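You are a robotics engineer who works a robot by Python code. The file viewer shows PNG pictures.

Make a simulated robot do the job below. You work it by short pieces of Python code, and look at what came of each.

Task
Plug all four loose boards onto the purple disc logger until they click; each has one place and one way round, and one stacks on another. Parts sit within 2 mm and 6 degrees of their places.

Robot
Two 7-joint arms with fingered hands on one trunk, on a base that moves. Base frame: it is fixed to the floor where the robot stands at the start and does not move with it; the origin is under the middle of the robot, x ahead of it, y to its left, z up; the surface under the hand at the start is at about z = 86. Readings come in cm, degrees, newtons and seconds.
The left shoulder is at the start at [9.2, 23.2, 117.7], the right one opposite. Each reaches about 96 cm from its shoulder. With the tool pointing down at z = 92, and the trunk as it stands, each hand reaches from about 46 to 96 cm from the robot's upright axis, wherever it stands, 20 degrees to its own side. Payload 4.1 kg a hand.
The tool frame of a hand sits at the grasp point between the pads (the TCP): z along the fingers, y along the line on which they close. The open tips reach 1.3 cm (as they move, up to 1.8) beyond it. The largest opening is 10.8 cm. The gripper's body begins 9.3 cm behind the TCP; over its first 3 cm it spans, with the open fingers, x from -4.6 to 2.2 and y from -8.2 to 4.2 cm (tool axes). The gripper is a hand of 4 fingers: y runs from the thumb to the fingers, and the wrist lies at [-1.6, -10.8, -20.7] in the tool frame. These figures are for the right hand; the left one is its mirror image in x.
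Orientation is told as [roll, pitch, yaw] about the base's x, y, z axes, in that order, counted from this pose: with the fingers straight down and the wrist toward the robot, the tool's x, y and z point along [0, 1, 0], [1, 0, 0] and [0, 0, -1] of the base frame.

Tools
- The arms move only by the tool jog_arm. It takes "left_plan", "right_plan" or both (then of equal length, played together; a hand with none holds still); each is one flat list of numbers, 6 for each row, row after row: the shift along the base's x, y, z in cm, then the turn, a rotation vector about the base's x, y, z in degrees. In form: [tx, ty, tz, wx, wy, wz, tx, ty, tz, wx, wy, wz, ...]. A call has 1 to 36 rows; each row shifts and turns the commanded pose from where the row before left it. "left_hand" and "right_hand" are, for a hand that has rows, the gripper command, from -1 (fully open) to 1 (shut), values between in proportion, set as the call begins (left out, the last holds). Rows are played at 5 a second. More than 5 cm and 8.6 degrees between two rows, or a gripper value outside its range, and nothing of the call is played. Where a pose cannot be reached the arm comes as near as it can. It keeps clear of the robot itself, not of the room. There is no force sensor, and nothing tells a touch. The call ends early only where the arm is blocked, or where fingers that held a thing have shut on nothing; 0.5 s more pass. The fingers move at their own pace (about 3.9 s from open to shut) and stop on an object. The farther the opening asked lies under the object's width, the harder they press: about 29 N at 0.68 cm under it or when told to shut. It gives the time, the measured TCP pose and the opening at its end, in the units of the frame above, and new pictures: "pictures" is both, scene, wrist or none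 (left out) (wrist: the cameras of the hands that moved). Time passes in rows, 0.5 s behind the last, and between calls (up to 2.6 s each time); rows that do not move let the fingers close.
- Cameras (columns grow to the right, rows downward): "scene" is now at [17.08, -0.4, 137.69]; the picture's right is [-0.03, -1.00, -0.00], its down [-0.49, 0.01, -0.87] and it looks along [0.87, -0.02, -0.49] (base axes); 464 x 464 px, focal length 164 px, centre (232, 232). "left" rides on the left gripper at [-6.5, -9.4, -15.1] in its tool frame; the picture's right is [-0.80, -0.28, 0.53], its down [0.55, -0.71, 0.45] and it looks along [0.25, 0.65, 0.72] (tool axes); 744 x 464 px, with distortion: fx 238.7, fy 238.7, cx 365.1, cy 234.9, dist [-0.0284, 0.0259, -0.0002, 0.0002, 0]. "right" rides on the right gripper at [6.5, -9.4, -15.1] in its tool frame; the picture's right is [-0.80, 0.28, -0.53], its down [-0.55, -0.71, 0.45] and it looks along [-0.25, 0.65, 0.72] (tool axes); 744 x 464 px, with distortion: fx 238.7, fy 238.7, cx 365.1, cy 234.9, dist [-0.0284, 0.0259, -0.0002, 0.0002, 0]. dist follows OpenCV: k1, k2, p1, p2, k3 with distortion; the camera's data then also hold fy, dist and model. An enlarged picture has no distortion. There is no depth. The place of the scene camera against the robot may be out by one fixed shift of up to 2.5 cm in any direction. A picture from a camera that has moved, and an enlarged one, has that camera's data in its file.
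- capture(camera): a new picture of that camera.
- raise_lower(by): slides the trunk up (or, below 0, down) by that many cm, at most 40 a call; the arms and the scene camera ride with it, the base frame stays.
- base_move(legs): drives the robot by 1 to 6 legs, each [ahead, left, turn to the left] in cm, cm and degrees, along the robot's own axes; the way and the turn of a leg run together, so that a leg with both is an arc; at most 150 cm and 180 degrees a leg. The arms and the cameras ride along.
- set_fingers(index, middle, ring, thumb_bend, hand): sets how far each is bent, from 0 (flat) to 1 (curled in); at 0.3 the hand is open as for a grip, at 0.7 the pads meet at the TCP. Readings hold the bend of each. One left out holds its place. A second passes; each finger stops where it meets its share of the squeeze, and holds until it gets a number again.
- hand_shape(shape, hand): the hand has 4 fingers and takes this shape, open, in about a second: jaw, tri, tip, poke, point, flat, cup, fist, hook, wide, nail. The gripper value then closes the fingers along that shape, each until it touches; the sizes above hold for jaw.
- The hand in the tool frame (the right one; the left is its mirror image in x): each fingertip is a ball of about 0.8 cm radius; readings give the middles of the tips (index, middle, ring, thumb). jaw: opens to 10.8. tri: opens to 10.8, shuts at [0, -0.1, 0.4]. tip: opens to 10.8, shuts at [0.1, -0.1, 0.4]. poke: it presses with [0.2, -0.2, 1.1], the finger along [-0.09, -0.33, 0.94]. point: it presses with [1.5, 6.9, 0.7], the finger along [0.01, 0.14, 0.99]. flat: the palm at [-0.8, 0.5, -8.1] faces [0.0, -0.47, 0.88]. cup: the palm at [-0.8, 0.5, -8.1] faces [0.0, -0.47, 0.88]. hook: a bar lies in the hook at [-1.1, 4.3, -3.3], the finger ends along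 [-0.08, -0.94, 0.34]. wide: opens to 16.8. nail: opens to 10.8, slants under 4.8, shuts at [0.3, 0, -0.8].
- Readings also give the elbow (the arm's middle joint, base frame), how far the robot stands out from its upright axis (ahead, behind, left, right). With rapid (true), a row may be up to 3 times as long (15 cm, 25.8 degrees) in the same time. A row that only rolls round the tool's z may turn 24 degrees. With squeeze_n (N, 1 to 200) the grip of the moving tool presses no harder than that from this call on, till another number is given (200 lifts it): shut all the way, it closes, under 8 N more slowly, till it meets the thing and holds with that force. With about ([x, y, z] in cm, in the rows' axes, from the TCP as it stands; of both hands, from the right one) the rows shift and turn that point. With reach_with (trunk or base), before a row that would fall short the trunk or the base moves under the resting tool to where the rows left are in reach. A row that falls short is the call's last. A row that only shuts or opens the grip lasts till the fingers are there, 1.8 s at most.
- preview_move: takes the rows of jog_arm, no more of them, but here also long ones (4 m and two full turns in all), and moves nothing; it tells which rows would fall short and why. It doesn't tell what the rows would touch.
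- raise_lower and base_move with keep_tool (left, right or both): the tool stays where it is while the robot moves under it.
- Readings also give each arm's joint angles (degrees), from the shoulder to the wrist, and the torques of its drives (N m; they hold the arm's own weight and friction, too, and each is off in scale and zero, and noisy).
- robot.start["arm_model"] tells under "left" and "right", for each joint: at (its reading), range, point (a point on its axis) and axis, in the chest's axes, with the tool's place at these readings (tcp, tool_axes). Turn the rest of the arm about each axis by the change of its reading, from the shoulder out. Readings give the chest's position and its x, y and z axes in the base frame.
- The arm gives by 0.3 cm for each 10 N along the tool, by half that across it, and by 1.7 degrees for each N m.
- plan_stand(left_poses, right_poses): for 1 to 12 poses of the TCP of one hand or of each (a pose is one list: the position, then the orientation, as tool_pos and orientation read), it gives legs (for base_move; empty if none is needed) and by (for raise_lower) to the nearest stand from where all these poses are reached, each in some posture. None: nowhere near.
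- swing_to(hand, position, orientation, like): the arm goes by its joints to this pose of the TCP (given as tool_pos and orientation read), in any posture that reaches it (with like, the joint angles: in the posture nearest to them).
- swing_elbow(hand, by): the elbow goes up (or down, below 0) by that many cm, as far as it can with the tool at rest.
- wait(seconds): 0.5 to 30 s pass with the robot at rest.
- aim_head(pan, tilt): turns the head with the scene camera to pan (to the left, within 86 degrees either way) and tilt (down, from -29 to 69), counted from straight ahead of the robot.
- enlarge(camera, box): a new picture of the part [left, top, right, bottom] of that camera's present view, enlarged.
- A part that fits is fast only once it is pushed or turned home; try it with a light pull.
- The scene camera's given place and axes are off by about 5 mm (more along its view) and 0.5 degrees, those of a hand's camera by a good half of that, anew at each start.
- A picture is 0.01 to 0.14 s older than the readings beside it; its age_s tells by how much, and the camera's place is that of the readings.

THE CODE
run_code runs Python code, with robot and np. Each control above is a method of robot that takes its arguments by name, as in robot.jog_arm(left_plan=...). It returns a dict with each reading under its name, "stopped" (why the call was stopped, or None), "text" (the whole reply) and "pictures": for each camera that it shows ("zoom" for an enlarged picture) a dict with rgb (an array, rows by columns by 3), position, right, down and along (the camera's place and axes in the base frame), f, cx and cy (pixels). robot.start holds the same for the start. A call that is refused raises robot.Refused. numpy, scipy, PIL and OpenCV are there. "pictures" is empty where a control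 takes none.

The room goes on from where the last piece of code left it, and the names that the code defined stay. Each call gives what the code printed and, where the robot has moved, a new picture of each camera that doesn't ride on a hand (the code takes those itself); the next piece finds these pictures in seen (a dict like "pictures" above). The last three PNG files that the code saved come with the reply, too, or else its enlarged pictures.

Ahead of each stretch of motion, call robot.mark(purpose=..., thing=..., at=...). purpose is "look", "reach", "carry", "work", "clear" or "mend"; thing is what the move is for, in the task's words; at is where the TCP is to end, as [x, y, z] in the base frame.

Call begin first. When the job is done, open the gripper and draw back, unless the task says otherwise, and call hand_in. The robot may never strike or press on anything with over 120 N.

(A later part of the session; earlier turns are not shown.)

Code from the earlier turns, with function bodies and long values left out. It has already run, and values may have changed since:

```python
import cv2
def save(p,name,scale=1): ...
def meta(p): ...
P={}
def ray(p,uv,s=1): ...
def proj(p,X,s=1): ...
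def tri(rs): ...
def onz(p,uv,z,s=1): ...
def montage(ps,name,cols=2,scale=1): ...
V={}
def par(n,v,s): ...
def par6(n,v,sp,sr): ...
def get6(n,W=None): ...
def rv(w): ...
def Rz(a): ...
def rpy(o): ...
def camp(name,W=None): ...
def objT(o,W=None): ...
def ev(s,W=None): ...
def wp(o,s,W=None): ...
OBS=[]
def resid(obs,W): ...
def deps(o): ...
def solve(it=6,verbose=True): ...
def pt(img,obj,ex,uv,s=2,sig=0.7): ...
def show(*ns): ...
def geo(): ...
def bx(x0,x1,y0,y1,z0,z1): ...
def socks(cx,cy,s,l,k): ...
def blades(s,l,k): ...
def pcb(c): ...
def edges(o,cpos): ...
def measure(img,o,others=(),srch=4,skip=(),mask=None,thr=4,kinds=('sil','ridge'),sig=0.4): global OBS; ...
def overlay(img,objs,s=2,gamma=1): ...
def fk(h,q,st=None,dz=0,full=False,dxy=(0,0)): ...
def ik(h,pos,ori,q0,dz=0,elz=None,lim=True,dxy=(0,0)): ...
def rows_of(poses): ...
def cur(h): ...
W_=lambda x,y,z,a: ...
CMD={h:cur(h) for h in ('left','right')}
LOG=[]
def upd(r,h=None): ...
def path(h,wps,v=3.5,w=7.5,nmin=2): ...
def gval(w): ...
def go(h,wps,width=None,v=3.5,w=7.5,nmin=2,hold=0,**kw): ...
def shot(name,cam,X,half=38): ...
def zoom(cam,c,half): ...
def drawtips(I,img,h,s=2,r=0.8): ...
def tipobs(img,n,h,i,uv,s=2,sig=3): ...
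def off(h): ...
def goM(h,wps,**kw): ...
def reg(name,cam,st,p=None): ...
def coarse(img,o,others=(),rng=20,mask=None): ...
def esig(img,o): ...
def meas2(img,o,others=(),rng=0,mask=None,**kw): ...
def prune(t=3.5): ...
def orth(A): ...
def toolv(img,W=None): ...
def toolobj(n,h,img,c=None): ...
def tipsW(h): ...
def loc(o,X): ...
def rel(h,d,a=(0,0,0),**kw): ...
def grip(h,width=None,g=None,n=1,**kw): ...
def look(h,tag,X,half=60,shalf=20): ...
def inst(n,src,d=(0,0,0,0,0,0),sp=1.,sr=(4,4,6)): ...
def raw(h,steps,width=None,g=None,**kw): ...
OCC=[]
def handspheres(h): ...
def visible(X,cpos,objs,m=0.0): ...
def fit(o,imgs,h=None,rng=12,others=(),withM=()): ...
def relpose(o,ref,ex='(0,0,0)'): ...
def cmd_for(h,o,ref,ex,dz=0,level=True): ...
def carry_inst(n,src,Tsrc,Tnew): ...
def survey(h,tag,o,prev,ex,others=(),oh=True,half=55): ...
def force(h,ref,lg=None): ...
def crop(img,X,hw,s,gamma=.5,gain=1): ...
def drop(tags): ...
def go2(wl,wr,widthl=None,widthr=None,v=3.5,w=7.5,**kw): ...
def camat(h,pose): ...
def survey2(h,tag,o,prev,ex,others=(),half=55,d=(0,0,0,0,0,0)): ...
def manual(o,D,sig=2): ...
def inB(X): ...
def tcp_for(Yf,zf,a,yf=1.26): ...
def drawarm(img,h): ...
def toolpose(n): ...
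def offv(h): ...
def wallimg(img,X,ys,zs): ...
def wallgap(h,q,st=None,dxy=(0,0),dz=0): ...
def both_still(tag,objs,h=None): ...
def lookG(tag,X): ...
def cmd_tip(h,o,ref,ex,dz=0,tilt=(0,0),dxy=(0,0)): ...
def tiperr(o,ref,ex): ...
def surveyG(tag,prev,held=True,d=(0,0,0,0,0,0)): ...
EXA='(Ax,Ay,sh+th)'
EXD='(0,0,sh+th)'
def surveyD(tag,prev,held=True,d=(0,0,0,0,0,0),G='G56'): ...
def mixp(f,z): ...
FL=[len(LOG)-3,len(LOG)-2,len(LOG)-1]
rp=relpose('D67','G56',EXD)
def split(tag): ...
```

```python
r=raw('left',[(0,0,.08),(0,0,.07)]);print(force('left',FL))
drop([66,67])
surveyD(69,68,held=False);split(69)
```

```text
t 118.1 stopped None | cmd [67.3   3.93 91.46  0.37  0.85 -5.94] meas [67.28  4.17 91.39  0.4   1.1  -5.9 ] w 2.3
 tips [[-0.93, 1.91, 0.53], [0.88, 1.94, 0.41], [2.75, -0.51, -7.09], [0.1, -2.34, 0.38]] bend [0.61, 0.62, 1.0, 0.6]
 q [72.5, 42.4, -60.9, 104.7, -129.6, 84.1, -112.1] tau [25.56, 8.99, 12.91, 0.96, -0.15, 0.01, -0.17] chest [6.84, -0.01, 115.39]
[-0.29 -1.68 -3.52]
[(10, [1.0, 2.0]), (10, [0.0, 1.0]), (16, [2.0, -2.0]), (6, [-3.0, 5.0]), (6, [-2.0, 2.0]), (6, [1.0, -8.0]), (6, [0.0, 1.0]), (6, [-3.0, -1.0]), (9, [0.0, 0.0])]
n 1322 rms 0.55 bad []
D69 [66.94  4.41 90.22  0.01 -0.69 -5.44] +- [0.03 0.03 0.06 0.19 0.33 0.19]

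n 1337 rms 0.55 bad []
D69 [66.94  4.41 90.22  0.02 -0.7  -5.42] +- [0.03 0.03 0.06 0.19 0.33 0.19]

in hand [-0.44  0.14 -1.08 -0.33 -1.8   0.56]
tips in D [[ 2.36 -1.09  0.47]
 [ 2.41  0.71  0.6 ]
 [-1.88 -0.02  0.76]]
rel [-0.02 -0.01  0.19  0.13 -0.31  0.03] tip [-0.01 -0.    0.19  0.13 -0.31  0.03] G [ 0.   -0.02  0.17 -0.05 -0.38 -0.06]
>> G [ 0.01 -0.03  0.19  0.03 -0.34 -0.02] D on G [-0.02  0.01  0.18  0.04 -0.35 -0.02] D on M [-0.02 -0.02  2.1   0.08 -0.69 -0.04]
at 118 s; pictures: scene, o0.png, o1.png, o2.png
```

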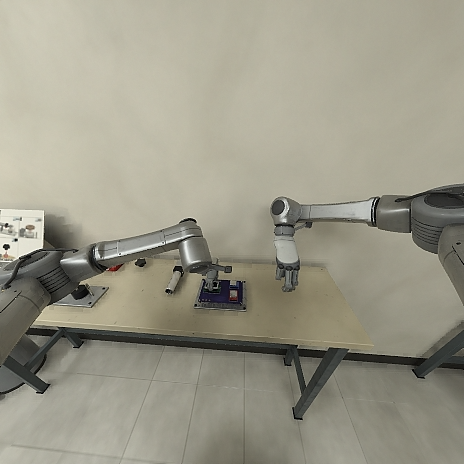

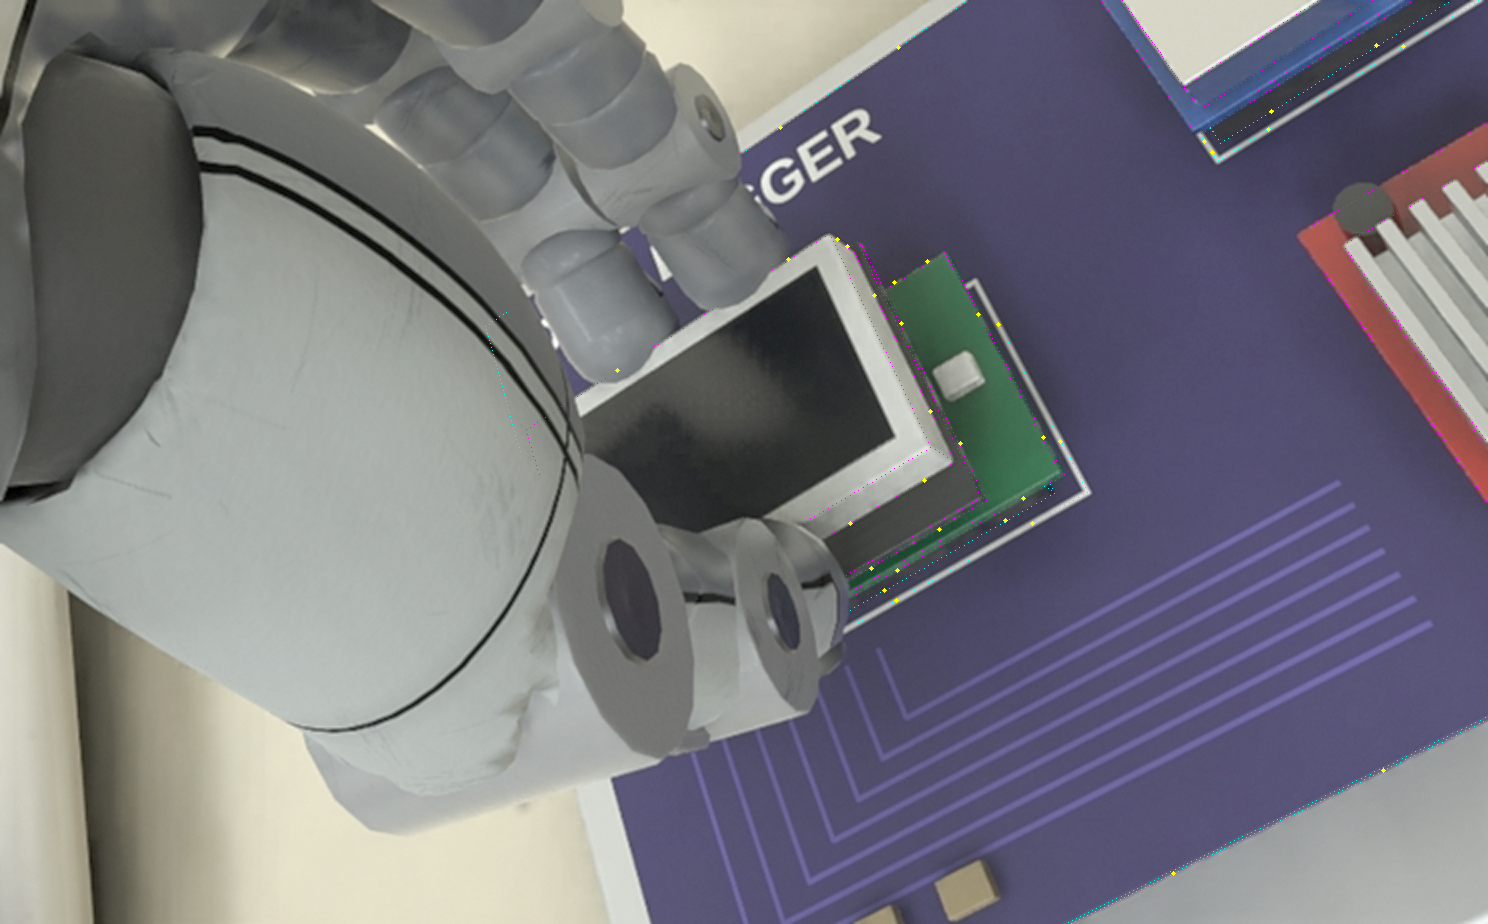

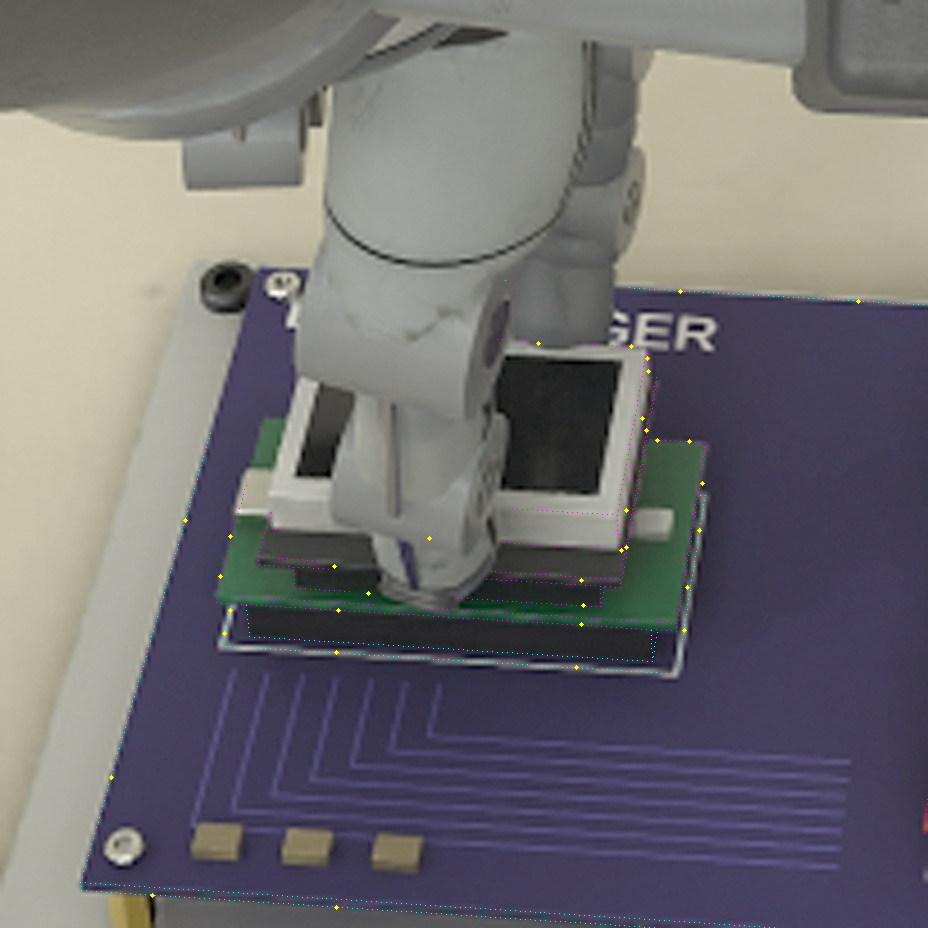

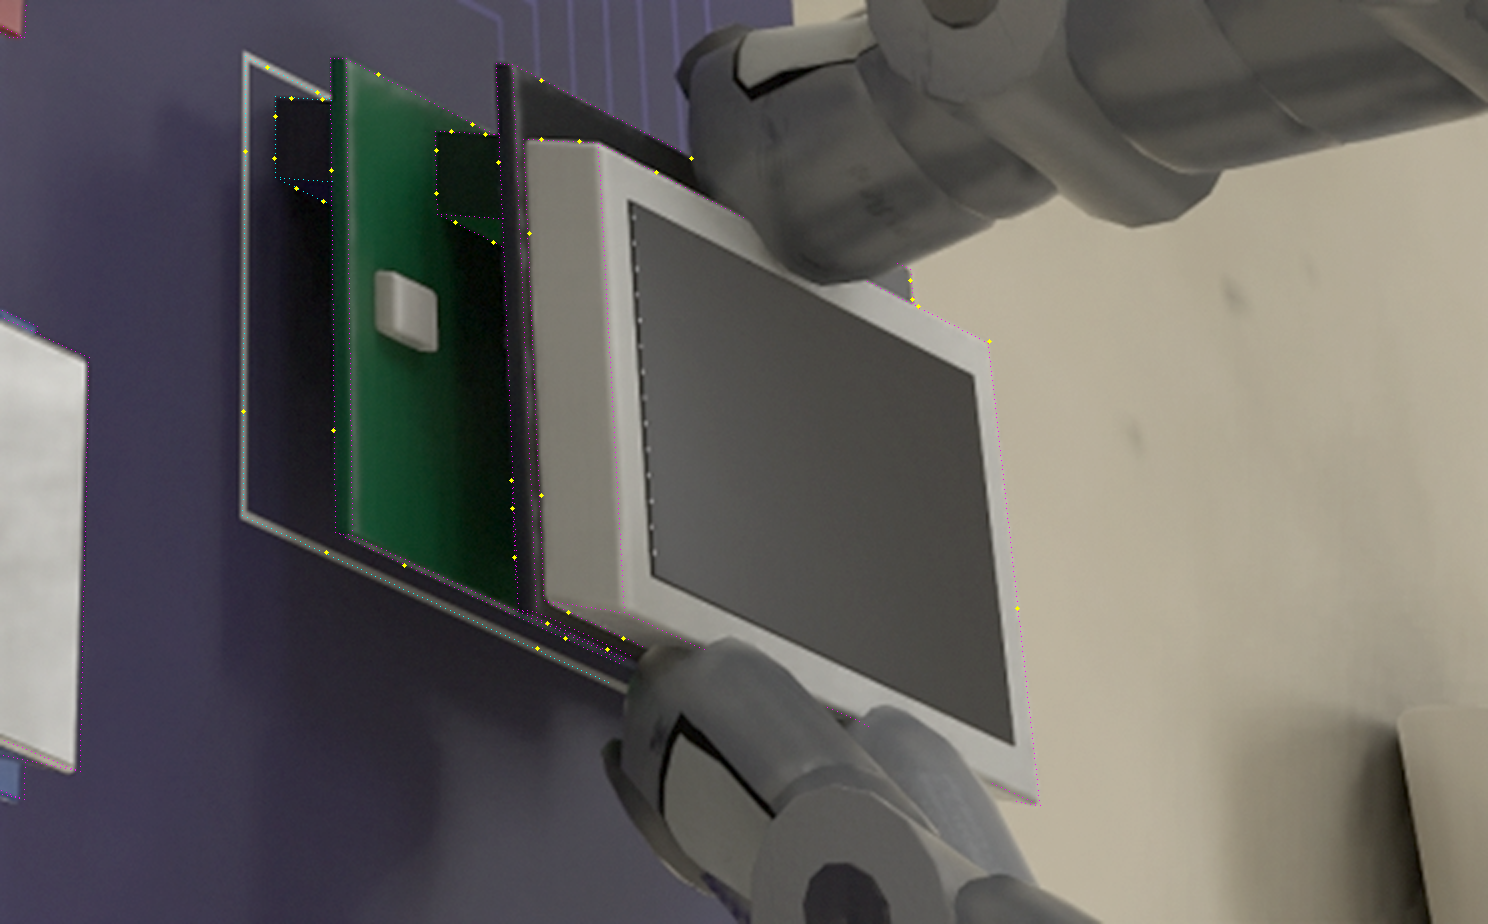

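```python
robot.mark(purpose='clear',thing='display board',at=[60,19,103])
c0=CMD['left'].copy()
Q=path('left',[c0+[-.1,0,2.2,0,0,0],W_(65.3,8,98.5,-9),W_(60,19,103,-16)],v=2.8)
steps=[np.zeros(6)]*2+[np.array([0,0,.15,0,0,0])]+list(np.diff(Q,axis=0))
r=raw('left',steps,width=6.0)
drop([68])
objs=[('E44','(Cx,Cy,sh+th)'),('U44','(Bx,By,sh+th)'),('G69',EXA),('D69','(Ax,Ay,0)')]
tag=70;Mc=get6('M')[:3]
shot('S70M','scene',Mc,34);shot('L70M','left',Mc,85);shot('R70M','right',Mc,85)
new=[]
for o,ex in objs: inst(f'{o[0]}70',o,sp=.3,sr=3);new.append(f'{o[0]}70')
for i,(o,ex) in enumerate(objs):
    n=new[i];X=get6(n)[:3];ims=[f'{c}70{o[0]}' for c in 'SLR']
    shot(ims[0],'scene',X,16);shot(ims[1],'left',X,30);shot(ims[2],'right',X,30)
    fit(n,ims,None,withM=(['S70M','L70M','R70M'] if i==0 else [])+ims,others=[p for p in new if p!=n])
for n,(o,ex) in zip(new[:3],objs): print('>>>',n,relpose(n,'M',ex))
print('>>> D',relpose('D70','G70',EXD));print('M',get6('M'))
for i,im in enumerate(['S70M','L70M','R70M']): save(cv2.resize((255*(np.asarray(P[im]['rgb'])/255.)**.75).astype(np.uint8),None,fx=2,fy=2,interpolation=cv2.INTER_CUBIC),f'o{i}.png')
```

```text
t 122.6 stopped None | cmd [ 60.    19.   103.15   0.     0.   -16.  ] meas [ 60.02  19.29 103.38  -0.3    0.2  -15.7 ] w 6.04
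 tips [[-0.88, 3.71, 0.47], [1.01, 3.73, 0.51], [2.74, -0.79, -5.98], [0.4, -3.81, 0.28]] bend [0.48, 0.48, 0.95, 0.47]
 q [69.0, 73.5, -47.4, 121.1, -106.2, 76.5, -131.3] tau [18.2, 9.34, 11.04, -0.93, 0.31, -0.36, -0.06] chest [6.66, 0.02, 115.48]
[(10, [0.0, 1.0]), (13, [3.0, 1.0]), (18, [3.0, 0.0]), (11, [1.0, 2.0]), (15, [10.0, -1.0]), (13, [4.0, -3.0]), (10, [0.0, 1.0]), (10, [0.0, 0.0]), (10, [0.0, 0.0])]
n 1359 rms 0.55 bad []
E70 [63.59 -3.66 89.17  0.37 -0.27 -5.48] +- [0.03 0.03 0.06 0.26 0.22 0.17]

[(8, [1.0, 2.0]), (12, [0.0, 1.0]), (13, [-2.0, 1.0]), (10, [0.0, 1.0]), (10, [0.0, 0.0]), (10, [-1.0, 3.0])]
n 1424 rms 0.55 bad []
U70 [68.77 -4.17 89.16 -0.15  0.1  -5.43] +- [0.03 0.03 0.05 0.22 0.29 0.18]

[(6, [-1.0, 1.0]), (9, [0.0, 1.0]), (8, [1.0, 1.0]), (4, [5.0, 0.0]), (4, [-12.0, 9.0]), (7, [1.0, 0.0])]
n 1464 rms 0.56 bad []
G70 [66.96  4.43 89.18  0.39 -0.16 -5.21] +- [0.03 0.03 0.05 0.23 0.28 0.18]

[(5, [-2.0, 2.0]), (8, [-1.0, 0.0]), (8, [1.0, 2.0]), (6, [0.0, 1.0]), (9, [-1.0, 2.0]), (10, [1.0, 1.0])]
n 1512 rms 0.56 bad []
D70 [66.96  4.42 90.23 -0.19 -0.26 -5.35] +- [0.03 0.03 0.05 0.15 0.25 0.13]

>>> E70 [ 0.    0.02  0.17  0.35 -0.19 -0.1 ]
>>> U70 [ 0.01  0.01  0.15 -0.22  0.09 -0.06]
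>>> G70 [ 0.    0.    0.18  0.37 -0.12  0.17]
>>> D [-0.01 -0.01  0.19 -0.54 -0.15 -0.14]
M [66.61  0.65 88.14  0.   -0.   -5.38]
at 123 s; pictures: scene, o0.png, o1.png, o2.png
```

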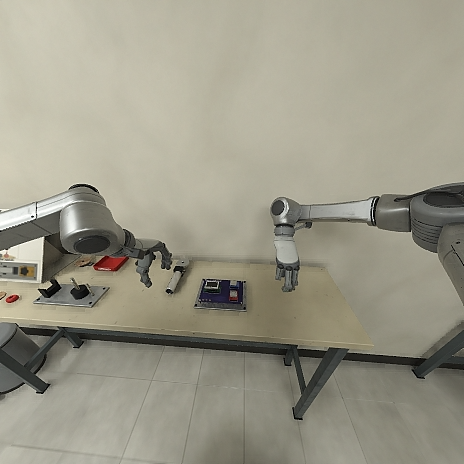

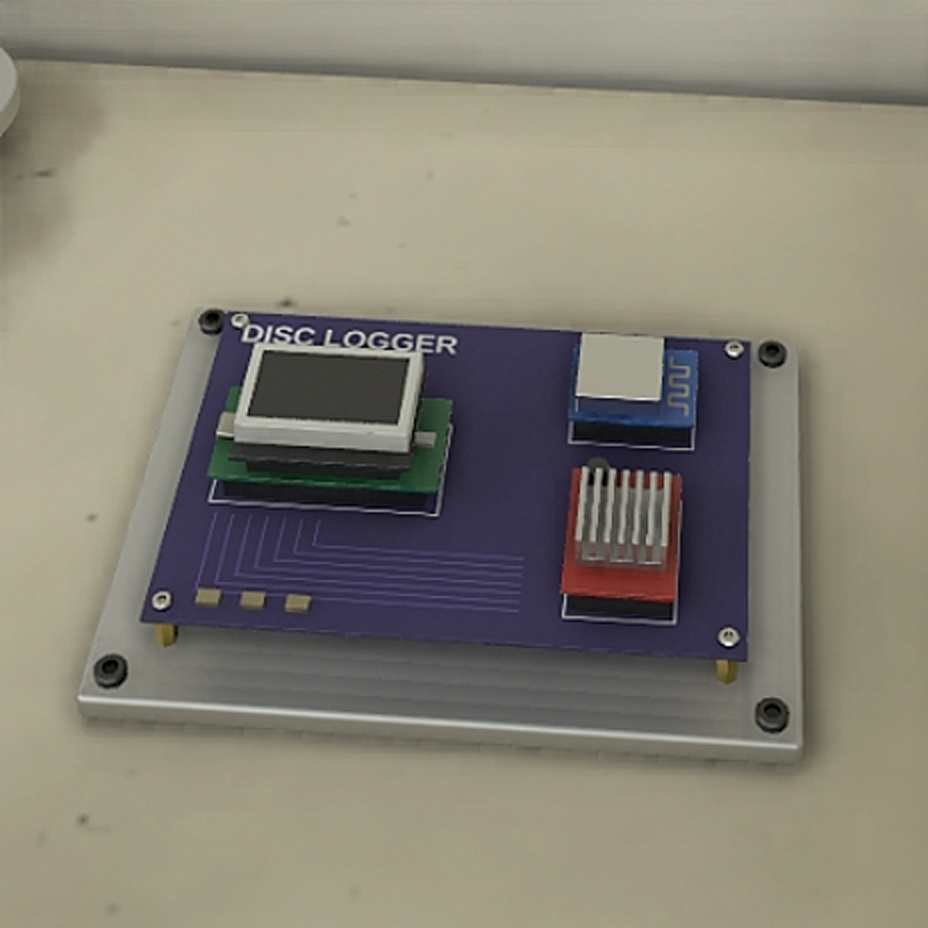

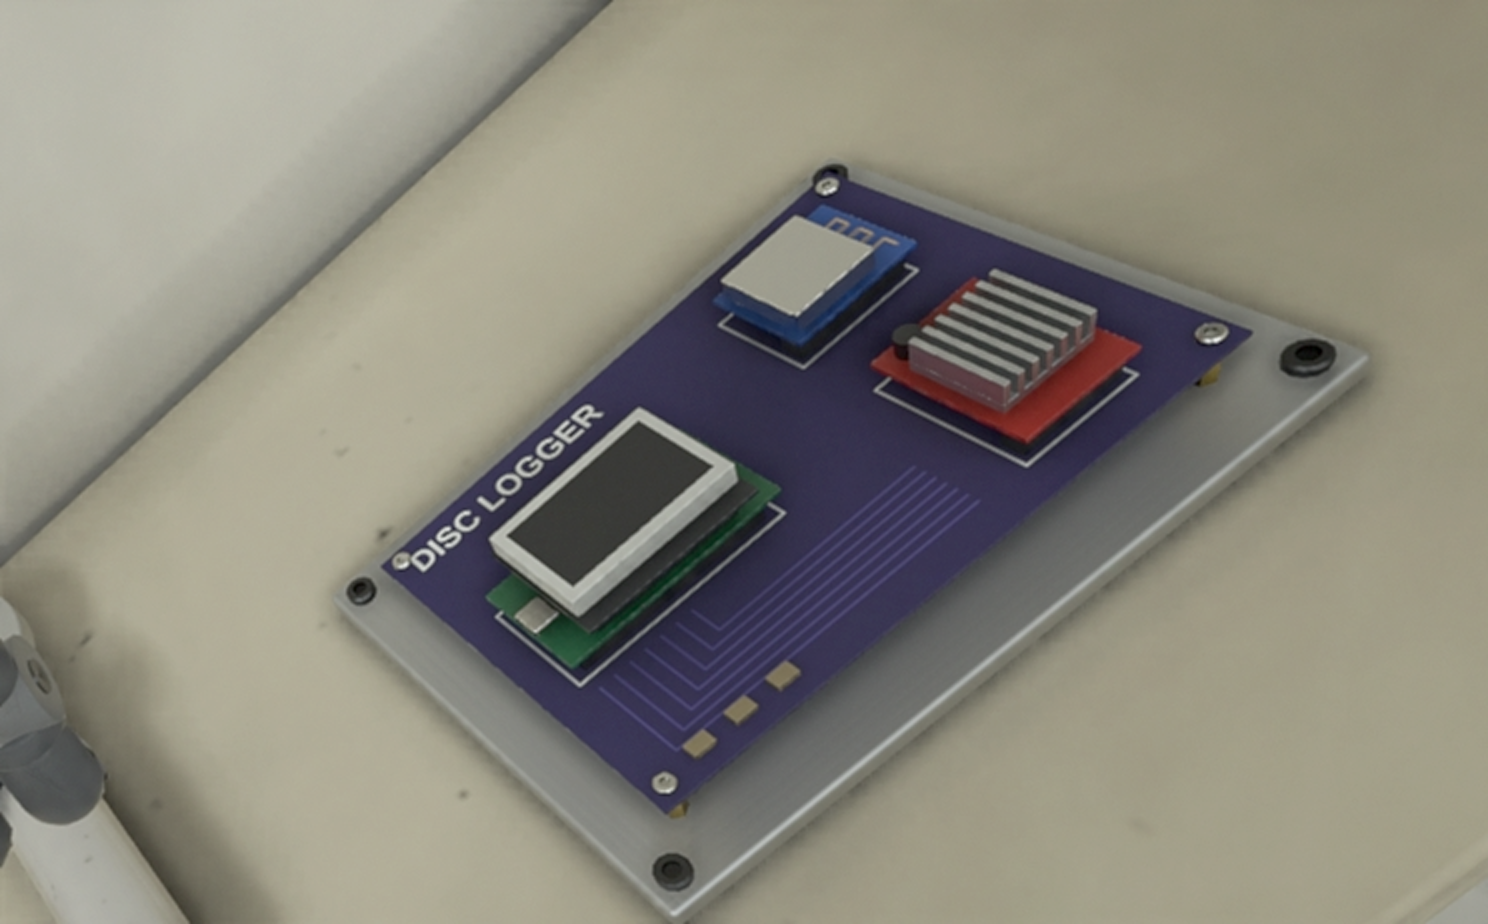

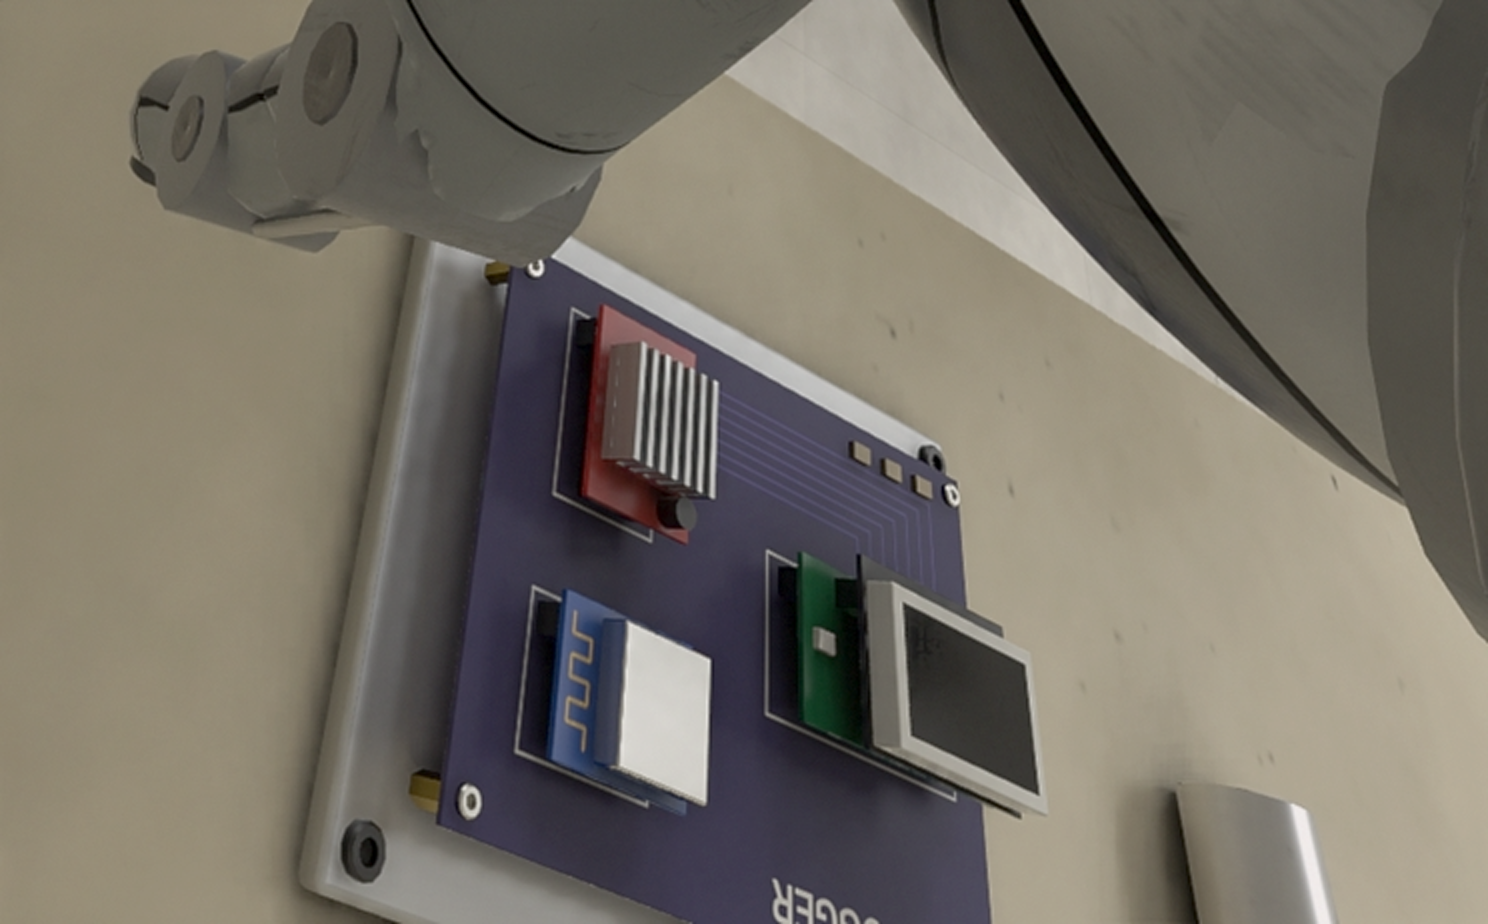

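Request:
hand_in()

```text
Handed in.
```

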